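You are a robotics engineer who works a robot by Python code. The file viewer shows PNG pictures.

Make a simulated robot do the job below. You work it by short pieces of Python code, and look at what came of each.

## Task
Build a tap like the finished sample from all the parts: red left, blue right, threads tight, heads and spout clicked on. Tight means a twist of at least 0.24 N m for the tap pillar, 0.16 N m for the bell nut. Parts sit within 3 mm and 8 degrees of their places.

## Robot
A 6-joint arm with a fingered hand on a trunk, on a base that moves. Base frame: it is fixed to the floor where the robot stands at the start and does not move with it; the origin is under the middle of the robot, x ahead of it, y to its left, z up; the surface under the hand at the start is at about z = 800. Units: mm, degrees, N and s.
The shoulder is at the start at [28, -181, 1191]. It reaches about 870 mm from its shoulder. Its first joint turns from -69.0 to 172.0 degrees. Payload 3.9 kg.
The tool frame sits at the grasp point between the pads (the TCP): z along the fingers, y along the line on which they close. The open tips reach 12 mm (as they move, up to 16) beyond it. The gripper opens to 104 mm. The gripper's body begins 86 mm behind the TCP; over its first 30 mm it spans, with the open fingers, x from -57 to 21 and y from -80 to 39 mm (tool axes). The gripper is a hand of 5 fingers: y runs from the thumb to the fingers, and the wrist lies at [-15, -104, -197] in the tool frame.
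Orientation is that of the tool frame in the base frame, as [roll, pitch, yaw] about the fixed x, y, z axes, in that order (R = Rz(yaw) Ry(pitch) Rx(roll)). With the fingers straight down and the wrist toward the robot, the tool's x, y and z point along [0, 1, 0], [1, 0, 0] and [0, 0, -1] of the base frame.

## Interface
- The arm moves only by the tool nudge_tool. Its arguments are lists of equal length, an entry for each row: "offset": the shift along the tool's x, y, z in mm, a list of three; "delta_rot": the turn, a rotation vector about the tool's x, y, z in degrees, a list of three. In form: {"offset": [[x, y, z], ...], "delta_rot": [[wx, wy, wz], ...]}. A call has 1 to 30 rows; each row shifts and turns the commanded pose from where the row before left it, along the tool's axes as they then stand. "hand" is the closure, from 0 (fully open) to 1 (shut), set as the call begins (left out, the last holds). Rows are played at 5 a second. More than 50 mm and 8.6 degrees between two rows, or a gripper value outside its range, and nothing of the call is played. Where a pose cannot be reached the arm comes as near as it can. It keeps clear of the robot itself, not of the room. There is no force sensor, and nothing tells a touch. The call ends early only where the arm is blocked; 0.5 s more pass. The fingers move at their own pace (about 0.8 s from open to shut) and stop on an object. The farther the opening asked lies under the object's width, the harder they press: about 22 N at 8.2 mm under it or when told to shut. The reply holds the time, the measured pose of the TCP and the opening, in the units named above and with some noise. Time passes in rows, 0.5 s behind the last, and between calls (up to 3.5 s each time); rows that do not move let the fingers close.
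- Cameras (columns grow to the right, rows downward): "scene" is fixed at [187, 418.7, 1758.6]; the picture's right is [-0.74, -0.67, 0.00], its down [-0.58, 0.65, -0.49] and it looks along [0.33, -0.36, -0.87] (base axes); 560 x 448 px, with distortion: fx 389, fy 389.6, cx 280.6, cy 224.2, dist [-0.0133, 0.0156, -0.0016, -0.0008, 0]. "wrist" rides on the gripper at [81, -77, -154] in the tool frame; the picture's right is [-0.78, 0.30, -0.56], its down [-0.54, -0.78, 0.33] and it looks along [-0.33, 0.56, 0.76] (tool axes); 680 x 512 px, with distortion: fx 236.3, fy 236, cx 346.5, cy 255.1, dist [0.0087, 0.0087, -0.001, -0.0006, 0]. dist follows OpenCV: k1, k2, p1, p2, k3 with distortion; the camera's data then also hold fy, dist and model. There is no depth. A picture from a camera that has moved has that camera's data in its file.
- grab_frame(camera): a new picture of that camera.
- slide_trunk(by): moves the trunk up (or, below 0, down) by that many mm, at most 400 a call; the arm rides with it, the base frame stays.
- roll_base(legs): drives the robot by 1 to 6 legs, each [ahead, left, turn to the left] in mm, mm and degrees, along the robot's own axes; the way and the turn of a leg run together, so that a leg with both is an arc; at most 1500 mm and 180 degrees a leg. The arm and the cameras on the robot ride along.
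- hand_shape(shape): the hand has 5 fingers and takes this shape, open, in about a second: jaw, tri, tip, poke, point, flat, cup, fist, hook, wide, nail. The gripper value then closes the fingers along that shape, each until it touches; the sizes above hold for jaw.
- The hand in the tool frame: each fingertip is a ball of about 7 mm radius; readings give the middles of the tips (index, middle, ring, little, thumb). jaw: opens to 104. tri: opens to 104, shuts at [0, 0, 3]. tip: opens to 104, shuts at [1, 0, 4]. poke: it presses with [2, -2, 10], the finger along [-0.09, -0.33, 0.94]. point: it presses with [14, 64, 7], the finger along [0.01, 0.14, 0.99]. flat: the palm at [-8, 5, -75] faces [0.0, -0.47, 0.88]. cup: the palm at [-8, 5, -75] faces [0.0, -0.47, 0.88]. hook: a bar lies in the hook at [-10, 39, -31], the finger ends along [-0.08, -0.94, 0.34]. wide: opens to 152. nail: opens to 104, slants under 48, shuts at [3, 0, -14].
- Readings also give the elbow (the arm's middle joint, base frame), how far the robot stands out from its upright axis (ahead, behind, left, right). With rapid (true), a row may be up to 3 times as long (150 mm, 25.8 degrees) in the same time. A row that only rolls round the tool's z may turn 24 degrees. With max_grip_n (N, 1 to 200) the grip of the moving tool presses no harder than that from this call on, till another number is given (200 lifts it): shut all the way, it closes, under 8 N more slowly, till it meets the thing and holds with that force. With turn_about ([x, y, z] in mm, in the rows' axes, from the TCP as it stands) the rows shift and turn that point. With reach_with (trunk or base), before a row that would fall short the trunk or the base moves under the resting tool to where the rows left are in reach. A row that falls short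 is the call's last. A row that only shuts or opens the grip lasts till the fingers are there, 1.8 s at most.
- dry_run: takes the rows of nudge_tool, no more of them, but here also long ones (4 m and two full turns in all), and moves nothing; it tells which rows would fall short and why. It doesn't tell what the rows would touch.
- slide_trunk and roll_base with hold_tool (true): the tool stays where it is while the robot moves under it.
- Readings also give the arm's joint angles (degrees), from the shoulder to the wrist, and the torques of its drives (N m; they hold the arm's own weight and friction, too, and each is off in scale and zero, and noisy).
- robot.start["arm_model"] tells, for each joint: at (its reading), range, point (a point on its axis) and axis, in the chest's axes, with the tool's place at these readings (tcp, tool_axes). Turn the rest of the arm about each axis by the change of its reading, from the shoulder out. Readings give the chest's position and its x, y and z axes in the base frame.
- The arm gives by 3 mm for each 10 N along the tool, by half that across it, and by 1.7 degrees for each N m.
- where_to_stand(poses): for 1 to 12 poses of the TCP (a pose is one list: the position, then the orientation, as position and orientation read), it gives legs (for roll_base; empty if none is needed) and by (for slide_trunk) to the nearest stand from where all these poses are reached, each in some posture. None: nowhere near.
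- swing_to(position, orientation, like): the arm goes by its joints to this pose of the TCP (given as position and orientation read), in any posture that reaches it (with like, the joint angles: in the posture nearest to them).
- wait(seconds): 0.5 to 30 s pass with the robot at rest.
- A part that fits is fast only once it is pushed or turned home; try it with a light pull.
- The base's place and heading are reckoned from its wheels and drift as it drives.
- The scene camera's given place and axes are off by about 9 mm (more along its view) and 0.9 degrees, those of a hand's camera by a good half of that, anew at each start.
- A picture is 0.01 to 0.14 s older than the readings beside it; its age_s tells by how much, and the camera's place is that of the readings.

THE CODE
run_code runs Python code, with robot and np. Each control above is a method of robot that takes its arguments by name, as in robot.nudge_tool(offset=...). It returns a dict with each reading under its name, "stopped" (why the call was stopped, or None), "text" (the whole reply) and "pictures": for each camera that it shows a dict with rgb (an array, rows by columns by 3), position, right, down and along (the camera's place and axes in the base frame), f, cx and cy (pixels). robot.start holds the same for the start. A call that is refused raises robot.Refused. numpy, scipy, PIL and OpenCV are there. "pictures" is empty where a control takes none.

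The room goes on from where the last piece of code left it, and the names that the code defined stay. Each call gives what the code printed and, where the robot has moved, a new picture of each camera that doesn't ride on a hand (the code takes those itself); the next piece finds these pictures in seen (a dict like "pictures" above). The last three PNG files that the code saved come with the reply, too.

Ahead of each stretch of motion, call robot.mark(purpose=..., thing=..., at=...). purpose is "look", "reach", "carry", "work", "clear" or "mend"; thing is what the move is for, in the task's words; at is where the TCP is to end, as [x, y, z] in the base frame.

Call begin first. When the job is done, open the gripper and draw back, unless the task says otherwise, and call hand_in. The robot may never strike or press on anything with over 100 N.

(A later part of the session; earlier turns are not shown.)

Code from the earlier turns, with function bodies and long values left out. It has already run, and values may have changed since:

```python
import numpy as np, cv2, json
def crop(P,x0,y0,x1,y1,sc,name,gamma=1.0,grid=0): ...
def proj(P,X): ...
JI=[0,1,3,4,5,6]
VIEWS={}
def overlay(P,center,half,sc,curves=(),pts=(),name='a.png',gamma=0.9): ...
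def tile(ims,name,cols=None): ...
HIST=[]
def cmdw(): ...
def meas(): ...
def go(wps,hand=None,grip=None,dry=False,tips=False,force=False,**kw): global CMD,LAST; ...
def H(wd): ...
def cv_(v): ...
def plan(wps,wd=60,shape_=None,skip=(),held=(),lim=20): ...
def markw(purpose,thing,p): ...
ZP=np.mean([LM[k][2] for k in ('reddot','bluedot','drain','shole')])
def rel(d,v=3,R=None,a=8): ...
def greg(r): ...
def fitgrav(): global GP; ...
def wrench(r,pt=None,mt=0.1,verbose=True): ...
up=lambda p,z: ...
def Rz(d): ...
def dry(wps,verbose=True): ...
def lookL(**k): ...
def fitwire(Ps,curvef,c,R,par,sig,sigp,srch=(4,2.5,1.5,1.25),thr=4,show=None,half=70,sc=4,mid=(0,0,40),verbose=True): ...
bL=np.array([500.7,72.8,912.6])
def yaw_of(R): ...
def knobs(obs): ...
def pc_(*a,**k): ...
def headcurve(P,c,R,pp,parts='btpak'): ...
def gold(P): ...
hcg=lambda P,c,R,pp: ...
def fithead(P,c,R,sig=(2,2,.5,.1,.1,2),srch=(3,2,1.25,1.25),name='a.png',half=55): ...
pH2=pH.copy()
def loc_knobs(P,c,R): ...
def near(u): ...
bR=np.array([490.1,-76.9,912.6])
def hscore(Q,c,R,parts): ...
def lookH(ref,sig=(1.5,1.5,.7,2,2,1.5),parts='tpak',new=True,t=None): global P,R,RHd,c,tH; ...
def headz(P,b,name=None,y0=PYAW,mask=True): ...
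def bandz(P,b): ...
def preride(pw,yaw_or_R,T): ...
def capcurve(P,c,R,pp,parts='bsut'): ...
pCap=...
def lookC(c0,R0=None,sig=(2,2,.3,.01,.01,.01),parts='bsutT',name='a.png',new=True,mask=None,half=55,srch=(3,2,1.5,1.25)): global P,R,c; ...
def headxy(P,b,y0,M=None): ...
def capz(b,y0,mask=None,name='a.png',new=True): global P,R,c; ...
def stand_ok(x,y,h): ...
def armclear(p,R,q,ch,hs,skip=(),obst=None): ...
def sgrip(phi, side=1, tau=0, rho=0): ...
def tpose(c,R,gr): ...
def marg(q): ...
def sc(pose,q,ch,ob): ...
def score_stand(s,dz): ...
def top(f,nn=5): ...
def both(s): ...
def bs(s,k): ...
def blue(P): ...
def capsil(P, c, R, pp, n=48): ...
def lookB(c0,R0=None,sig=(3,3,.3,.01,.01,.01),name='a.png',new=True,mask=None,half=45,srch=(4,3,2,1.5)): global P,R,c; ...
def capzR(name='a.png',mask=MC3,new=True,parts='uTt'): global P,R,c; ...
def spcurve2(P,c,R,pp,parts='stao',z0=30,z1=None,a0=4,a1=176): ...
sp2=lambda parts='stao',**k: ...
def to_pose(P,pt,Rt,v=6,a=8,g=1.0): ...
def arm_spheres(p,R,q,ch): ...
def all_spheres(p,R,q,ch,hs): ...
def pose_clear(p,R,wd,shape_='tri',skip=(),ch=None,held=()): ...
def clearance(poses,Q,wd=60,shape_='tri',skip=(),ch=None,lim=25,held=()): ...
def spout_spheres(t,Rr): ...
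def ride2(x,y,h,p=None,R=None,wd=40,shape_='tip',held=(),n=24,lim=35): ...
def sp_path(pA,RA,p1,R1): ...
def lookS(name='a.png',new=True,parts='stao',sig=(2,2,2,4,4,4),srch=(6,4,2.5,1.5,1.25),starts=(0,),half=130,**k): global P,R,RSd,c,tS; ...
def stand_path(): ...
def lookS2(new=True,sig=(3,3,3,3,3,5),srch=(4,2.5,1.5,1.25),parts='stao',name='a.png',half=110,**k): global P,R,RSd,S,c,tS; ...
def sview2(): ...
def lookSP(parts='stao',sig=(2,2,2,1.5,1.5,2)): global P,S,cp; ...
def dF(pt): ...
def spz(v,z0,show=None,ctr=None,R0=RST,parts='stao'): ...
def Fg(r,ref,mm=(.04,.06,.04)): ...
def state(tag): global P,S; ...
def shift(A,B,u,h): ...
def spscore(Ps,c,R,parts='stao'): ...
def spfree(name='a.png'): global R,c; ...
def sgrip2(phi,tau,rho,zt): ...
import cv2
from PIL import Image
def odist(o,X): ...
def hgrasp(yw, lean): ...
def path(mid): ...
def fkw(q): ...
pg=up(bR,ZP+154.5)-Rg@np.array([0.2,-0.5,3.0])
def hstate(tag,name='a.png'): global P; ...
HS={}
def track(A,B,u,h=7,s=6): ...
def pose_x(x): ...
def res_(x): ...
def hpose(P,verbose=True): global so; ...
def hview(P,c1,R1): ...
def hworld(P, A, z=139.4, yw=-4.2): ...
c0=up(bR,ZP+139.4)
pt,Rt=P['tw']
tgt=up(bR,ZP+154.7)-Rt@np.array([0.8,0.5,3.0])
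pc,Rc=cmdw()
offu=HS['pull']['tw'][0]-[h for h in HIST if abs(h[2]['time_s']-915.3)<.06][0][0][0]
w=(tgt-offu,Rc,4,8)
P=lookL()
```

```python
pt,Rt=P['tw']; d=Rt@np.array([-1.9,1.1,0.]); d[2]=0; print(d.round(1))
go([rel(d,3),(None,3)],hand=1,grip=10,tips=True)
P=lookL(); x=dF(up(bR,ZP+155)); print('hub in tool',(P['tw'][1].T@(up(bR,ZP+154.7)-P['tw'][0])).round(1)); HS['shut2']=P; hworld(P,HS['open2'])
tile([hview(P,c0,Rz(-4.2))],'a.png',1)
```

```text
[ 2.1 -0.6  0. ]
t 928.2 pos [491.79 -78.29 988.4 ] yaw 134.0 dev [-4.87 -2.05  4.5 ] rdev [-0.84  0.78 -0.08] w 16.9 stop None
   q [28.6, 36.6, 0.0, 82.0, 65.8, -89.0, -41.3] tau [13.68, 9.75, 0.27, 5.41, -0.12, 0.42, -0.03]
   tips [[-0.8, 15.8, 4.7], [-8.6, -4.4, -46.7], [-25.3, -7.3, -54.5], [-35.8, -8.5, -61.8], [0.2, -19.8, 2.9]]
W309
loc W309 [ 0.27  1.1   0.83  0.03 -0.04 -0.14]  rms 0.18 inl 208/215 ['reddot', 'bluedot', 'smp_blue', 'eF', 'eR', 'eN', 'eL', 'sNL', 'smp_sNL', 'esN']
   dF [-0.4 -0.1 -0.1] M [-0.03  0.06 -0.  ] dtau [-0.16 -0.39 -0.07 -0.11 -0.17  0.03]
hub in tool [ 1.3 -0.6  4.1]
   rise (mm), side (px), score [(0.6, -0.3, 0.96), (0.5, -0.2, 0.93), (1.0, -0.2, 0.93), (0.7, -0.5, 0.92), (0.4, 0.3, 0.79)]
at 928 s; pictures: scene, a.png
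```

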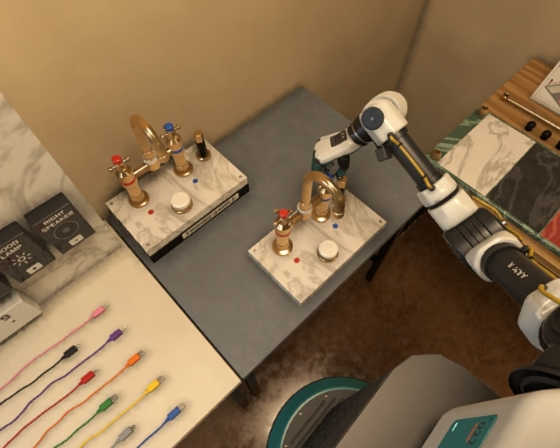

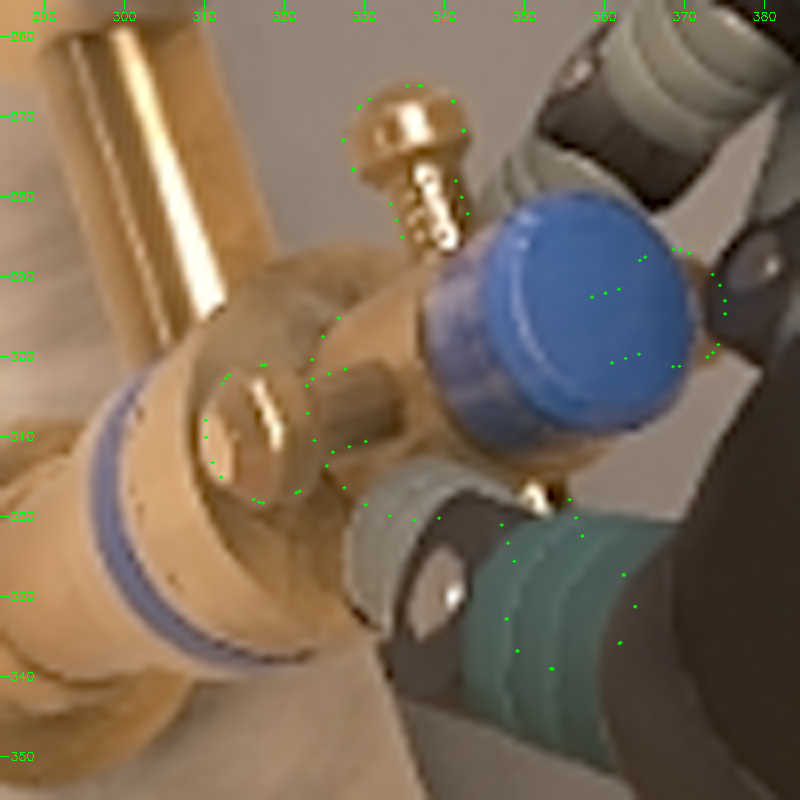

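```python
go([(None,1),rel([0,0,3.5],1.8)],tips=True)
P=lookL(); x=dF(up(bR,ZP+155)); print('hub in tool',(P['tw'][1].T@(up(bR,ZP+154.7)-P['tw'][0])).round(1)); HS['pull4']=P; hworld(P,HS['shut2']); bandz(P,bR); bandz(HS['shut2'],bR)
tile([hview(HS['shut2'],c0,Rz(-4.2)),hview(P,c0,Rz(-4.2))],'a.png',2)
```

```text
t 929.4 pos [491.81 -77.99 989.7 ] yaw 134.1 dev [-4.86 -1.75  2.3 ] rdev [-0.77  0.84  0.02] w 17.8 stop None
   q [28.6, 36.7, 0.0, 82.2, 65.9, -89.1, -41.2] tau [17.77, 11.87, 0.29, 7.14, -0.23, 0.93, -0.02]
   tips [[-0.4, 14.7, 4.9], [-8.5, -2.8, -56.5], [-25.0, -6.6, -62.5], [-35.9, -8.2, -67.8], [-0.6, -18.0, 3.5]]
W310
loc W310 [ 0.25  0.33 -1.1   0.14 -0.08 -0.15]  rms 0.17 inl 214/221 ['reddot', 'bluedot', 'smp_blue', 'eF', 'eR', 'eN', 'eL', 'sNL', 'smp_sNL', 'esN']
   dF [ 0.1 -2.   7.1] M [-0.04  0.06 -0.  ] dtau [ 3.94  1.72  1.67 -0.22  0.34  0.04]
hub in tool [ 1.5 -0.6  4.5]
   rise (mm), side (px), score [(-0.2, -0.1, 0.94), (-0.2, 0.0, 0.96), (-0.2, 0.0, 0.98), (-0.2, -0.1, 0.87), (-0.1, 0.6, 0.93)]
nut z 111.27 [ 0.   -0.32]
nut z 111.40 [-0.02 -0.12]
at 929 s; pictures: scene, a.png
```

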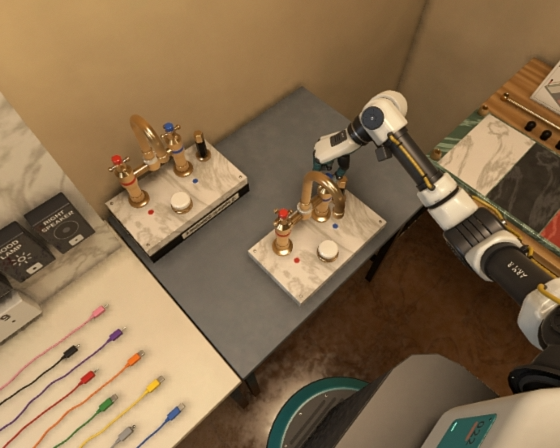

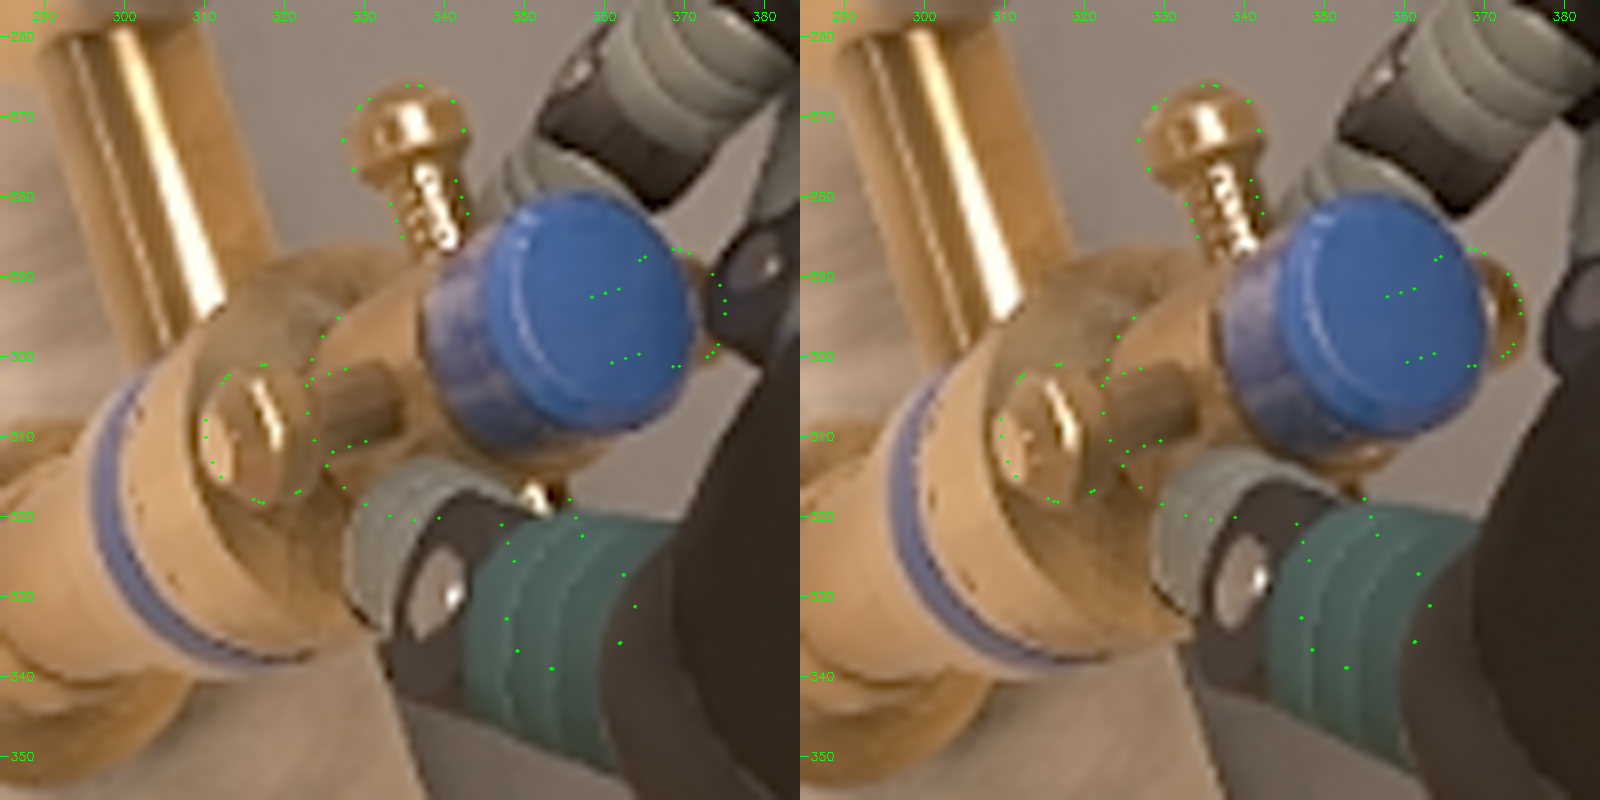

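```python
pc,Rc=cmdw()
wout=[(pc+[0,0,12],Rc,8,8),(pc+[0,-1,38],Rc,14,8),(pc+[-8,-30,75],Rc,22,8),(pc+[-15,-75,100],Rc,22,8)]
plan(wout,40,'tip',skip=('headR','postR','stemR','bellR','cartR','brB'),lim=45); ok=dry(wout)
markw('clear','right head',wout[-1][0])
if ok:
    go([rel([0,0.3,-3],2)]); x=dF(up(bR,ZP+155))
    go([(None,2)],hand=H(40),tips=True); x=dF(up(bR,ZP+155))
    if np.linalg.norm(x[:3])<2.5:
        go(wout[:2]); x=dF(up(bR,ZP+190))
    P=lookL(); HS['off']=P
    tile([hview(P,c0,Rz(-4.2)),crop(P,120,60,560,480,2,None,.8)],'a.png',2)
```

```text
model q min [ 30.  37.  76.  67. -97. -43.] max [ 39.  47.  83.  76. -89. -38.] bad []
clear spoutM/fing 37@1, spoutM/tip 38@0, spoutM/body 42@0, brC/tip 44@0
10 rows
10 every row is in reach
t 930.1 pos [492.34 -77.11 990.2 ] yaw 134.2 dev [-4.32 -1.17  5.8 ] rdev [-0.78  0.56  0.09] w 17.8 stop None
   q [28.6, 36.6, 0.0, 82.1, 65.7, -89.0, -41.3] tau [15.34, 9.98, 0.35, 5.95, -0.04, 0.73, -0.03]
   dF [ 0.5 -0.2  1.8] M [-0.03  0.05 -0.  ] dtau [ 1.5  -0.16  0.48 -0.03  0.14  0.03]
t 931.6 pos [492.15 -76.8  990.6 ] yaw 134.0 dev [-4.51 -0.86  6.2 ] rdev [-0.77  0.7  -0.1 ] w 39.8 stop None
   q [28.7, 36.5, 0.0, 82.1, 65.7, -89.1, -41.2] tau [13.65, 9.49, 0.3, 5.4, -0.05, 0.5, -0.05]
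   tips [[-0.6, 27.2, 3.7], [-8.9, -4.1, -46.9], [-25.9, -7.0, -56.6], [-35.6, -8.3, -63.3], [0.4, -27.9, 3.5]]
   dF [-0.1  0.3 -0.5] M [-0.04  0.03 -0.  ] dtau [-0.22 -0.62 -0.08 -0.04 -0.09  0.01]
t 932.8 pos [ 492.04  -79.6  1029.8 ] yaw 134.0 dev [-4.62 -2.36  4.4 ] rdev [-0.77  0.7  -0.1 ] w 39.8 stop None
   q [31.1, 38.7, 0.0, 85.2, 67.7, -92.5, -37.3] tau [14.55, 10.25, 0.33, 5.01, 0.01, 0.46, -0.03]
   dF [-0.7 -0.1  0.4] M [0.03 0.01 0.  ] dtau [ 0.59  0.07 -0.2   0.04 -0.17  0.03]
W311
loc W311 [ 0.99  0.11  0.08  0.05 -0.05 -0.27]  rms 0.18 inl 268/279 ['reddot', 'bluedot', 'smp_red', 'smp_blue', 'eF', 'eR', 'eN', 'eL', 'sNR', 'sNL', 'smp_sNL', 'esN']
at 933 s; pictures: scene, a.png
```

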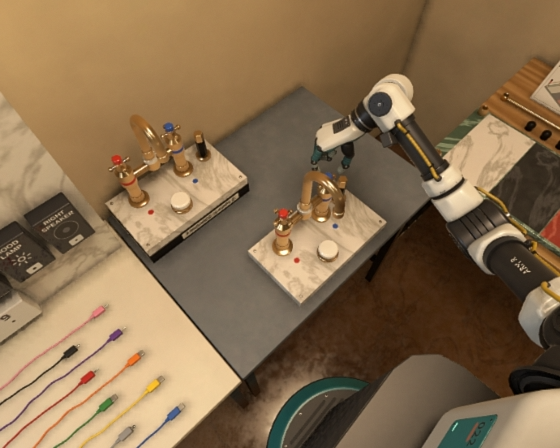

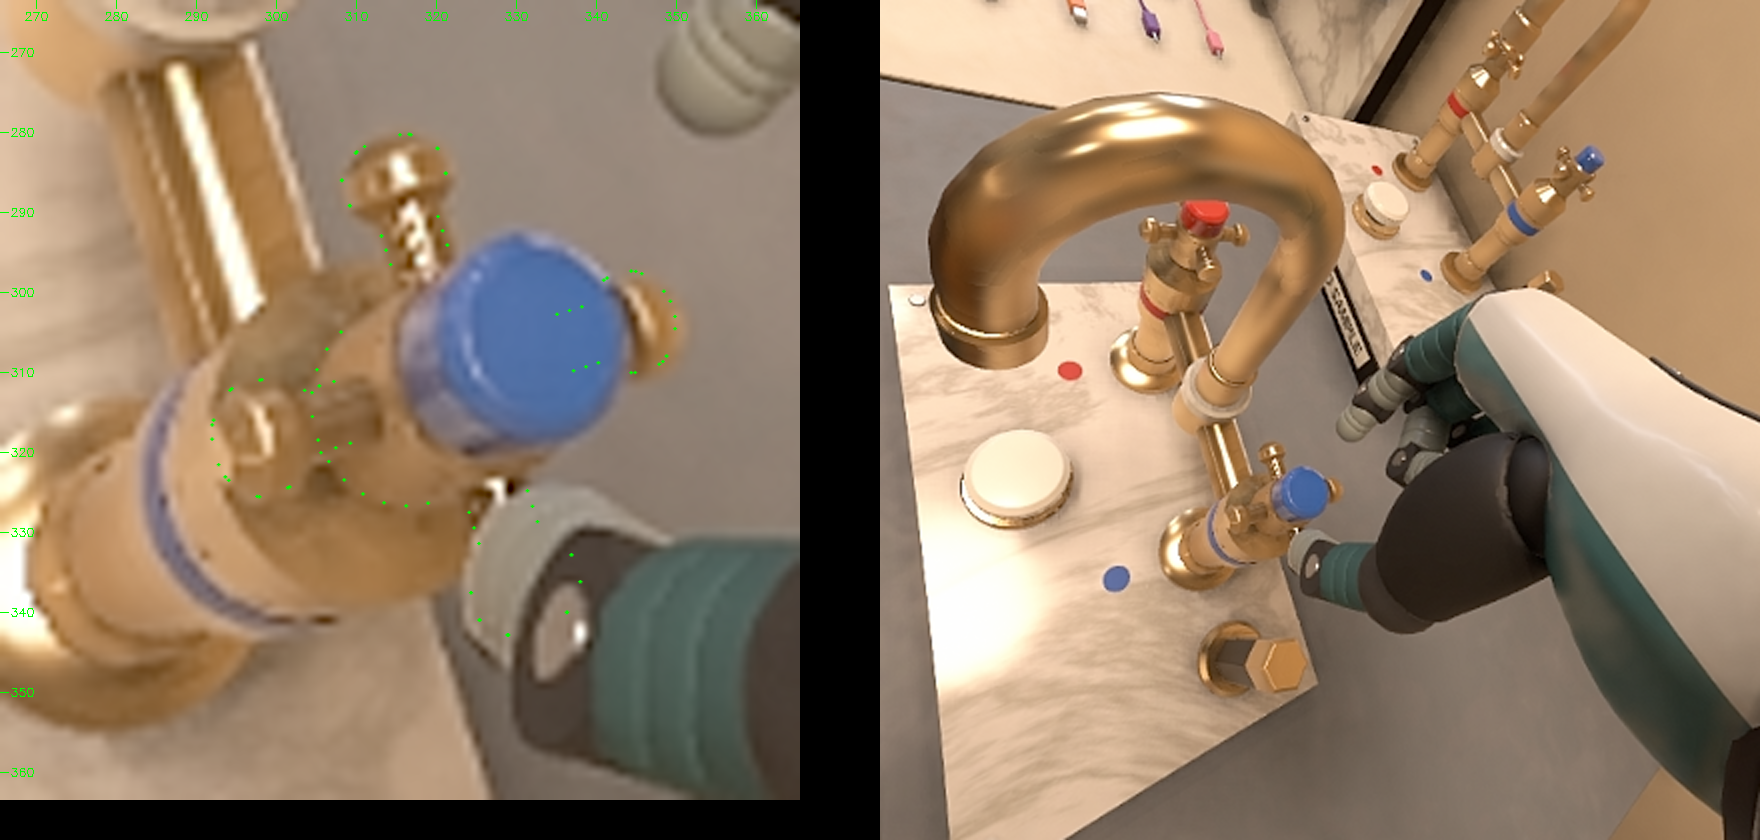

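```python
ims=[]
last=[k for k in VIEWS if k[0]=='W'][-1]
for k in ('W233','W234','W235','W243','W244','W245','W294','W300','W304','W308','W310'):
    V=cv_(k); cH=up(bL,ZP+139.4); X=up(bL,ZP+155); d=X-V['position']; dist=np.linalg.norm(d)
    if d@V['along']<0.45*dist: continue
    u=proj(V,X)
    if not(15<u[0]<665 and 15<u[1]<497): continue
    M=V['mask'].copy()
    if int(k[1:])>240: cv2.circle(M,tuple(np.round(proj(V,up(bL,ZP+170))).astype(int).tolist()),int(236*13/dist*1.15),1,-1)
    V['mask']=M; out=[]
    try:
        for y0 in (-8,-4,0):
            c_,R_,_=fitwire([V],lambda P,c,R,pp:headcurve(P,c,R,pH2,'ak'),cH,Rz(y0),[],(.7,.7,.5,.3,.3,4),[],srch=(2,1.5,1.25,1.25),verbose=False); out.append((hscore(V,c_,R_,'ak'),c_,R_))
        s,c_,R_=max(out,key=lambda o:o[0]); print(k,VIEWS[k]['read']['time_s'],'%.0f'%s,(c_-up(bL,ZP)).round(1),'yaw %.1f'%yaw_of(R_),[round(yaw_of(o[2]),1) for o in out])
        half=int(np.clip(236*42/dist*1.1,14,70)); im=cv2.resize(overlay(V,X,half,8,[c_+headcurve(V,c_,R_,pH2,'ak')[0]@R_.T],name=None,gamma=.7),(440,440),interpolation=cv2.INTER_AREA); cv2.putText(im,k,(5,430),0,.6,(255,255,0),2); ims.append(im)
    except Exception as e: print(k,e)
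tile(ims,'b.png',4)
P=lookL(); S=sview2(); spfree()
```

```text
W233 786.3 328 [ -0.2  -0.3 139.4] yaw -5.5 [np.float64(-5.5), np.float64(-4.7), np.float64(-1.3)]
W234 789.7 401 [ -0.9  -0.2 139.3] yaw -4.2 [np.float64(-5.8), np.float64(-4.4), np.float64(-4.2)]
W243 805.1 345 [ -0.3  -0.1 139.4] yaw -4.3 [np.float64(-5.2), np.float64(-4.3), np.float64(-2.6)]
W244 807.7 323 [ -0.3  -0.4 139.3] yaw -3.2 [np.float64(-6.9), np.float64(-3.3), np.float64(-3.2)]
W245 812.0 613 [  0.4  -0.9 139. ] yaw -4.4 [np.float64(-5.5), np.float64(-4.4), np.float64(-0.7)]
W294 911.9 437 [ -0.7  -0.4 139.3] yaw -4.1 [np.float64(-6.3), np.float64(-4.1), np.float64(-2.9)]
W300 919.3 512 [ -0.5   0.  139.4] yaw -4.4 [np.float64(-6.1), np.float64(-4.4), np.float64(-3.1)]
W304 922.7 448 [ -0.3  -0.2 139.3] yaw -4.5 [np.float64(-4.5), np.float64(-4.5), np.float64(-2.4)]
W308 927.0 455 [  0.   -0.5 139.3] yaw -4.4 [np.float64(-7.0), np.float64(-4.4), np.float64(-2.1)]
W310 929.4 386 [ -0.6  -0.2 139.2] yaw -4.2 [np.float64(-5.7), np.float64(-4.2), np.float64(-3.0)]
W312
loc W312 [ 0.99  0.1   0.07  0.05 -0.05 -0.27]  rms 0.18 inl 268/277 ['reddot', 'bluedot', 'smp_red', 'smp_blue', 'eF', 'eR', 'eN', 'eL', 'sNR', 'sNL', 'smp_sNL', 'esN']
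[181, 180, 96, 90, 63, 83, 94] off [ -0.8  -0.8 123.6] tilt [0.02 0.14] yaw -2.3 apex in tool [ 97.8  21.9 -65.3]
at 933 s; pictures: b.png, a.png
```

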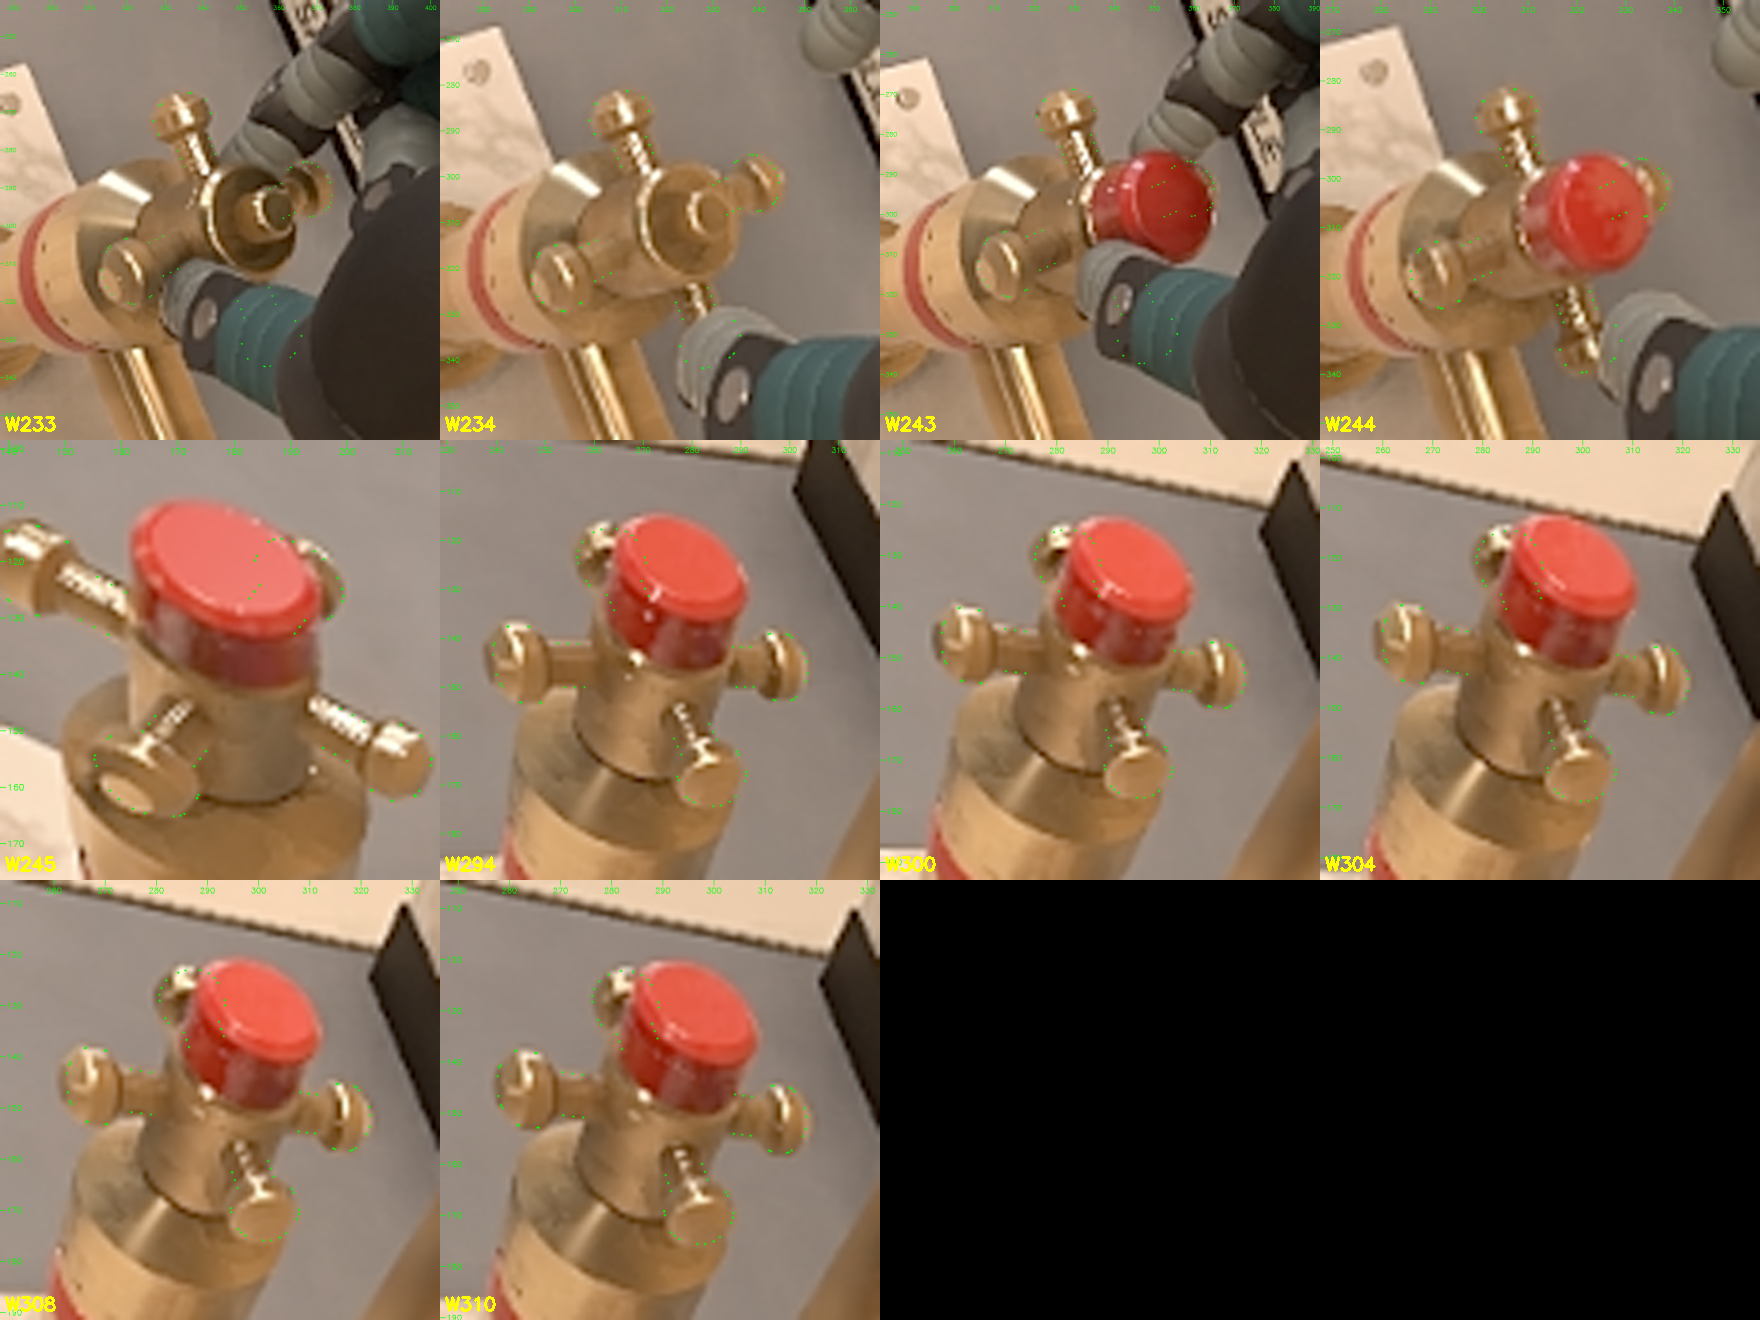

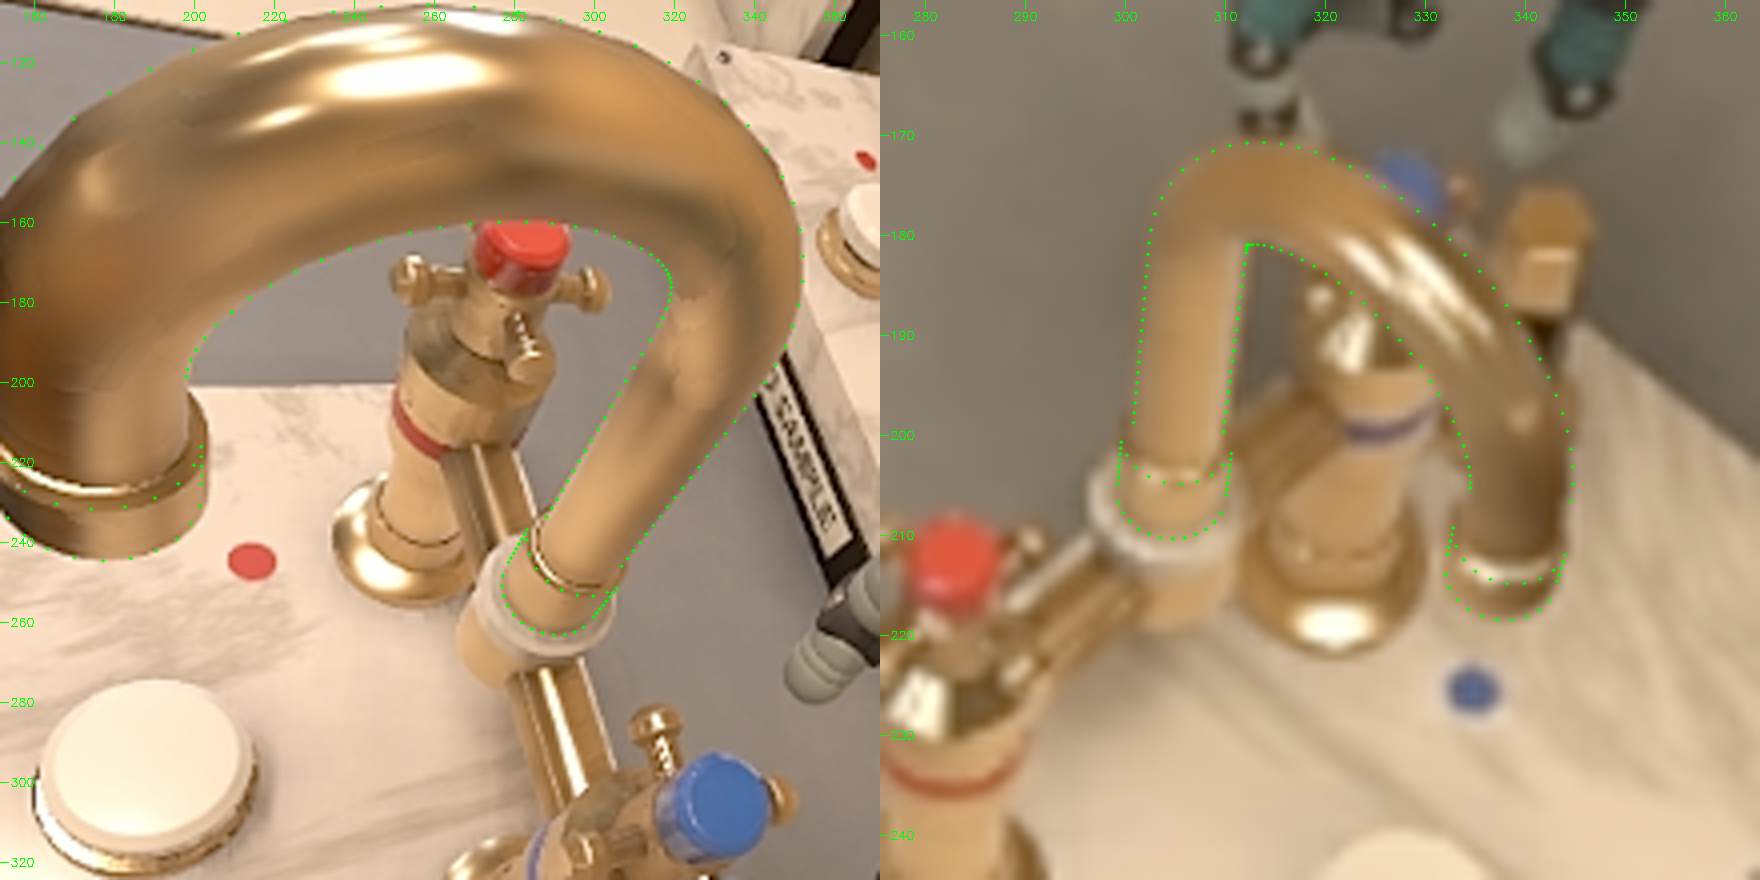

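```python
plan(wout[2:],104,'tip',lim=45)
markw('clear','tap',wout[-1][0])
go(wout[2:],hand=0,tips=True)
P=lookL(); S=sview2(); spfree(None); bandz(P,bR)
for nm,b in (('R',bR),('L',bL)):
    cc,_,_=fitwire([P,S],lambda P,c,R,pp:capcurve(P,c,R,pCap,'bsuTt'),up(b,ZP+166),np.eye(3),[],(.5,.5,2,1,1,.01),[],srch=(2,1.5,1.25),verbose=False); print(nm,'cap',(cc-up(b,ZP)).round(1))
ims=[robot.grab_frame(camera='scene')['pictures']['scene']['rgb'].astype(float) for _ in range(6)]
im=np.mean(ims,0).clip(0,255).astype(np.uint8)
Image.fromarray(cv2.resize(im[70:380,90:450],None,fx=3.4,fy=3.4,interpolation=cv2.INTER_CUBIC)).save('b.png')
Image.fromarray(cv2.resize(P['rgb'].astype(np.uint8),None,fx=2,fy=2,interpolation=cv2.INTER_CUBIC)).save('c.png')
```

```text
model q min [ 32.  40.  75.  70. -97. -43.] max [ 39.  47.  83.  76. -92. -39.] bad []
clear spoutM/tip 38@0, spoutM/fing 40@0, headR/tip 43@0, postR/tip 44@0
6 rows
t 934.5 pos [ 478.04 -153.01 1092.5 ] yaw 134.0 dev [-3.62 -1.77  5.1 ] rdev [-0.77  0.7  -0.1 ] w 92.2 stop None
   q [38.4, 47.9, 0.0, 78.1, 75.8, -98.0, -40.9] tau [13.89, 10.63, 0.28, 4.94, -0.1, 0.44, -0.02]
   tips [[-0.9, 57.9, 2.6], [-8.9, -4.1, -46.9], [-26.0, -7.3, -54.9], [-35.8, -8.1, -61.4], [0.6, -60.1, 1.2]]
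W313
loc W313 [ 0.19 -0.03 -0.45  0.07 -0.03 -0.11]  rms 0.22 inl 292/306 ['reddot', 'bluedot', 'smp_red', 'smp_blue', 'eF', 'eR', 'eN', 'eL', 'sFR', 'smp_sNR', 'smp_sNL', 'esN']
[166, 101, 110, 87, 85, 73, 95] off [ -0.7  -0.8 123.8] tilt [0.09 0.14] yaw -2.3 apex in tool [132.6  81.7   2.9]
nut z 111.49 [ 0.06 -0.14]
R cap [ -0.2  -0.2 165.9]
L cap [ -0.3  -0.3 165.1]
at 938 s; pictures: scene, b.png, c.png
```

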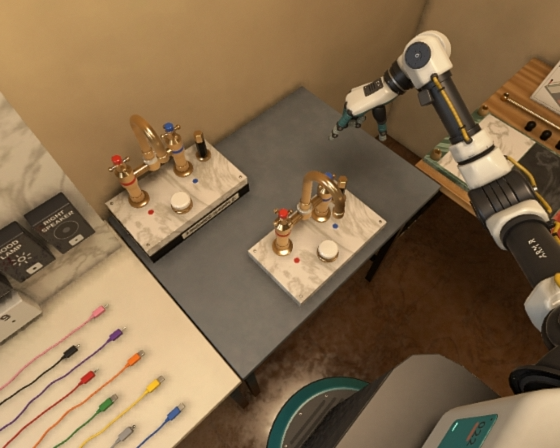

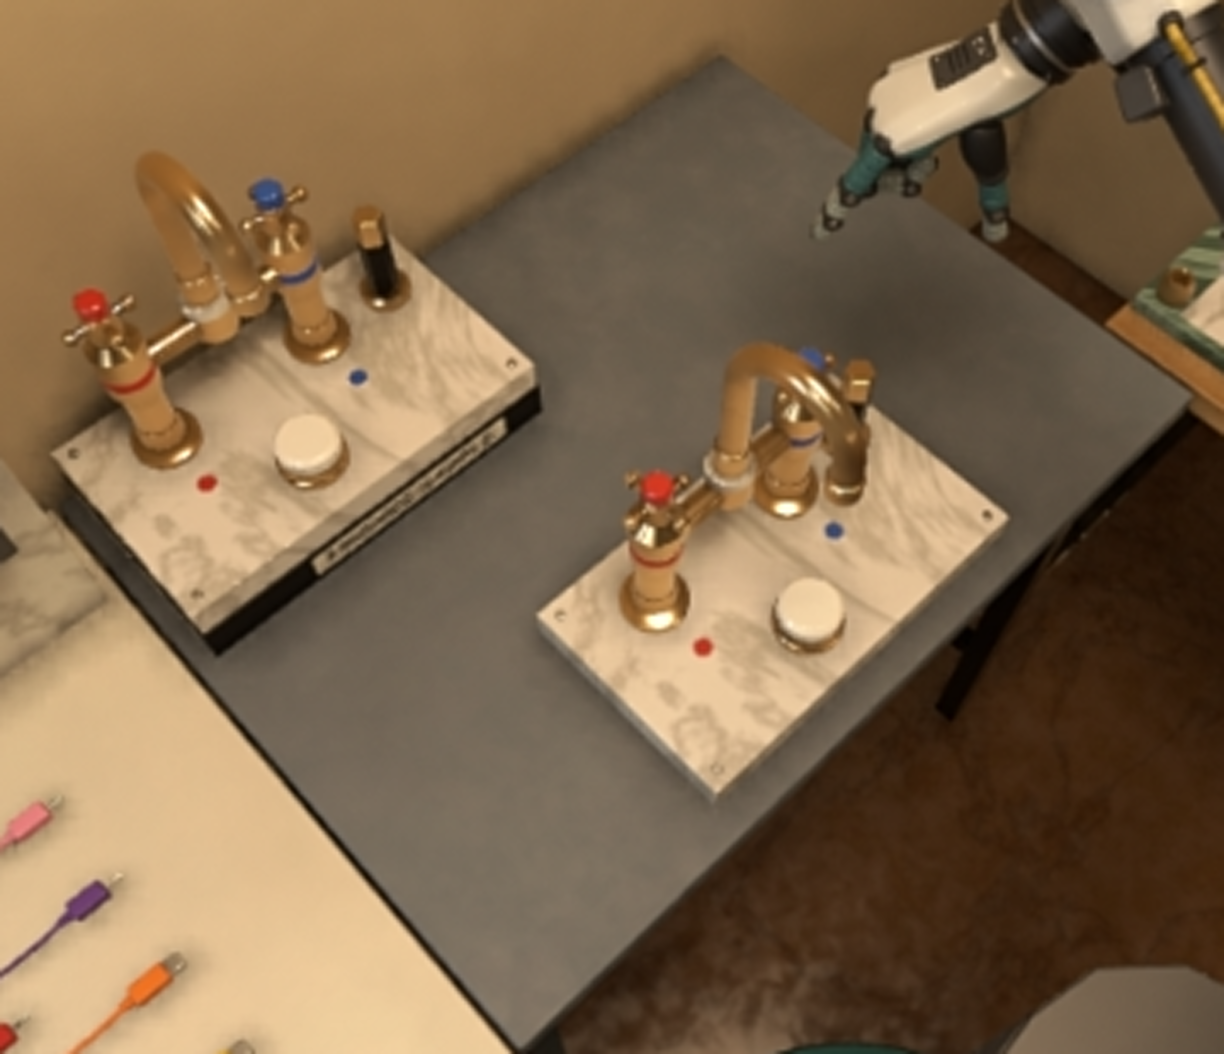

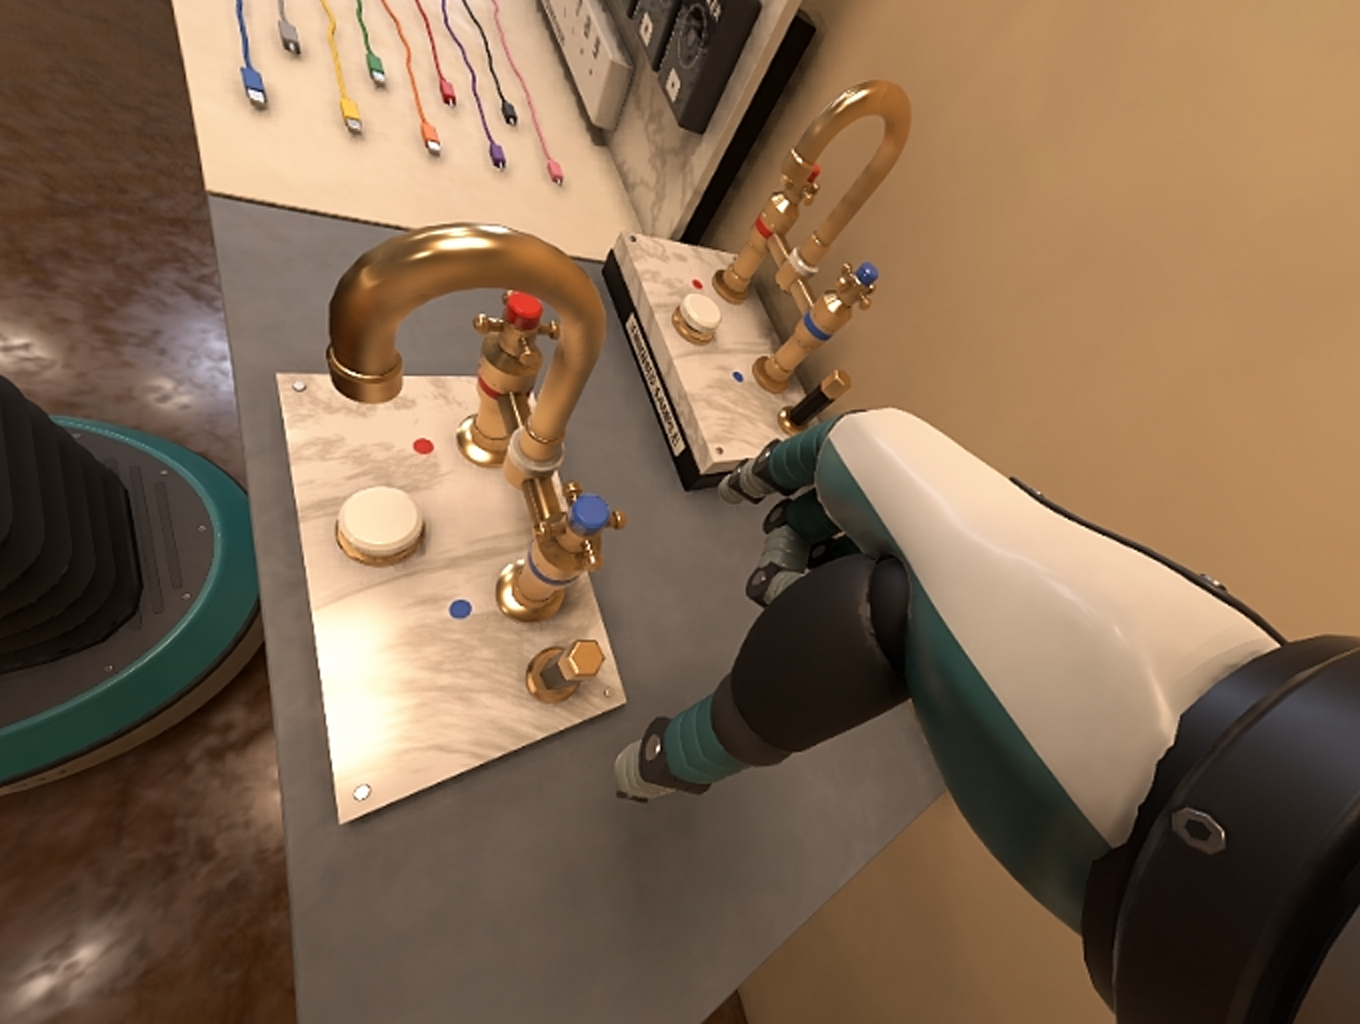

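Request:
hand_in()

```text
Handed in.
```

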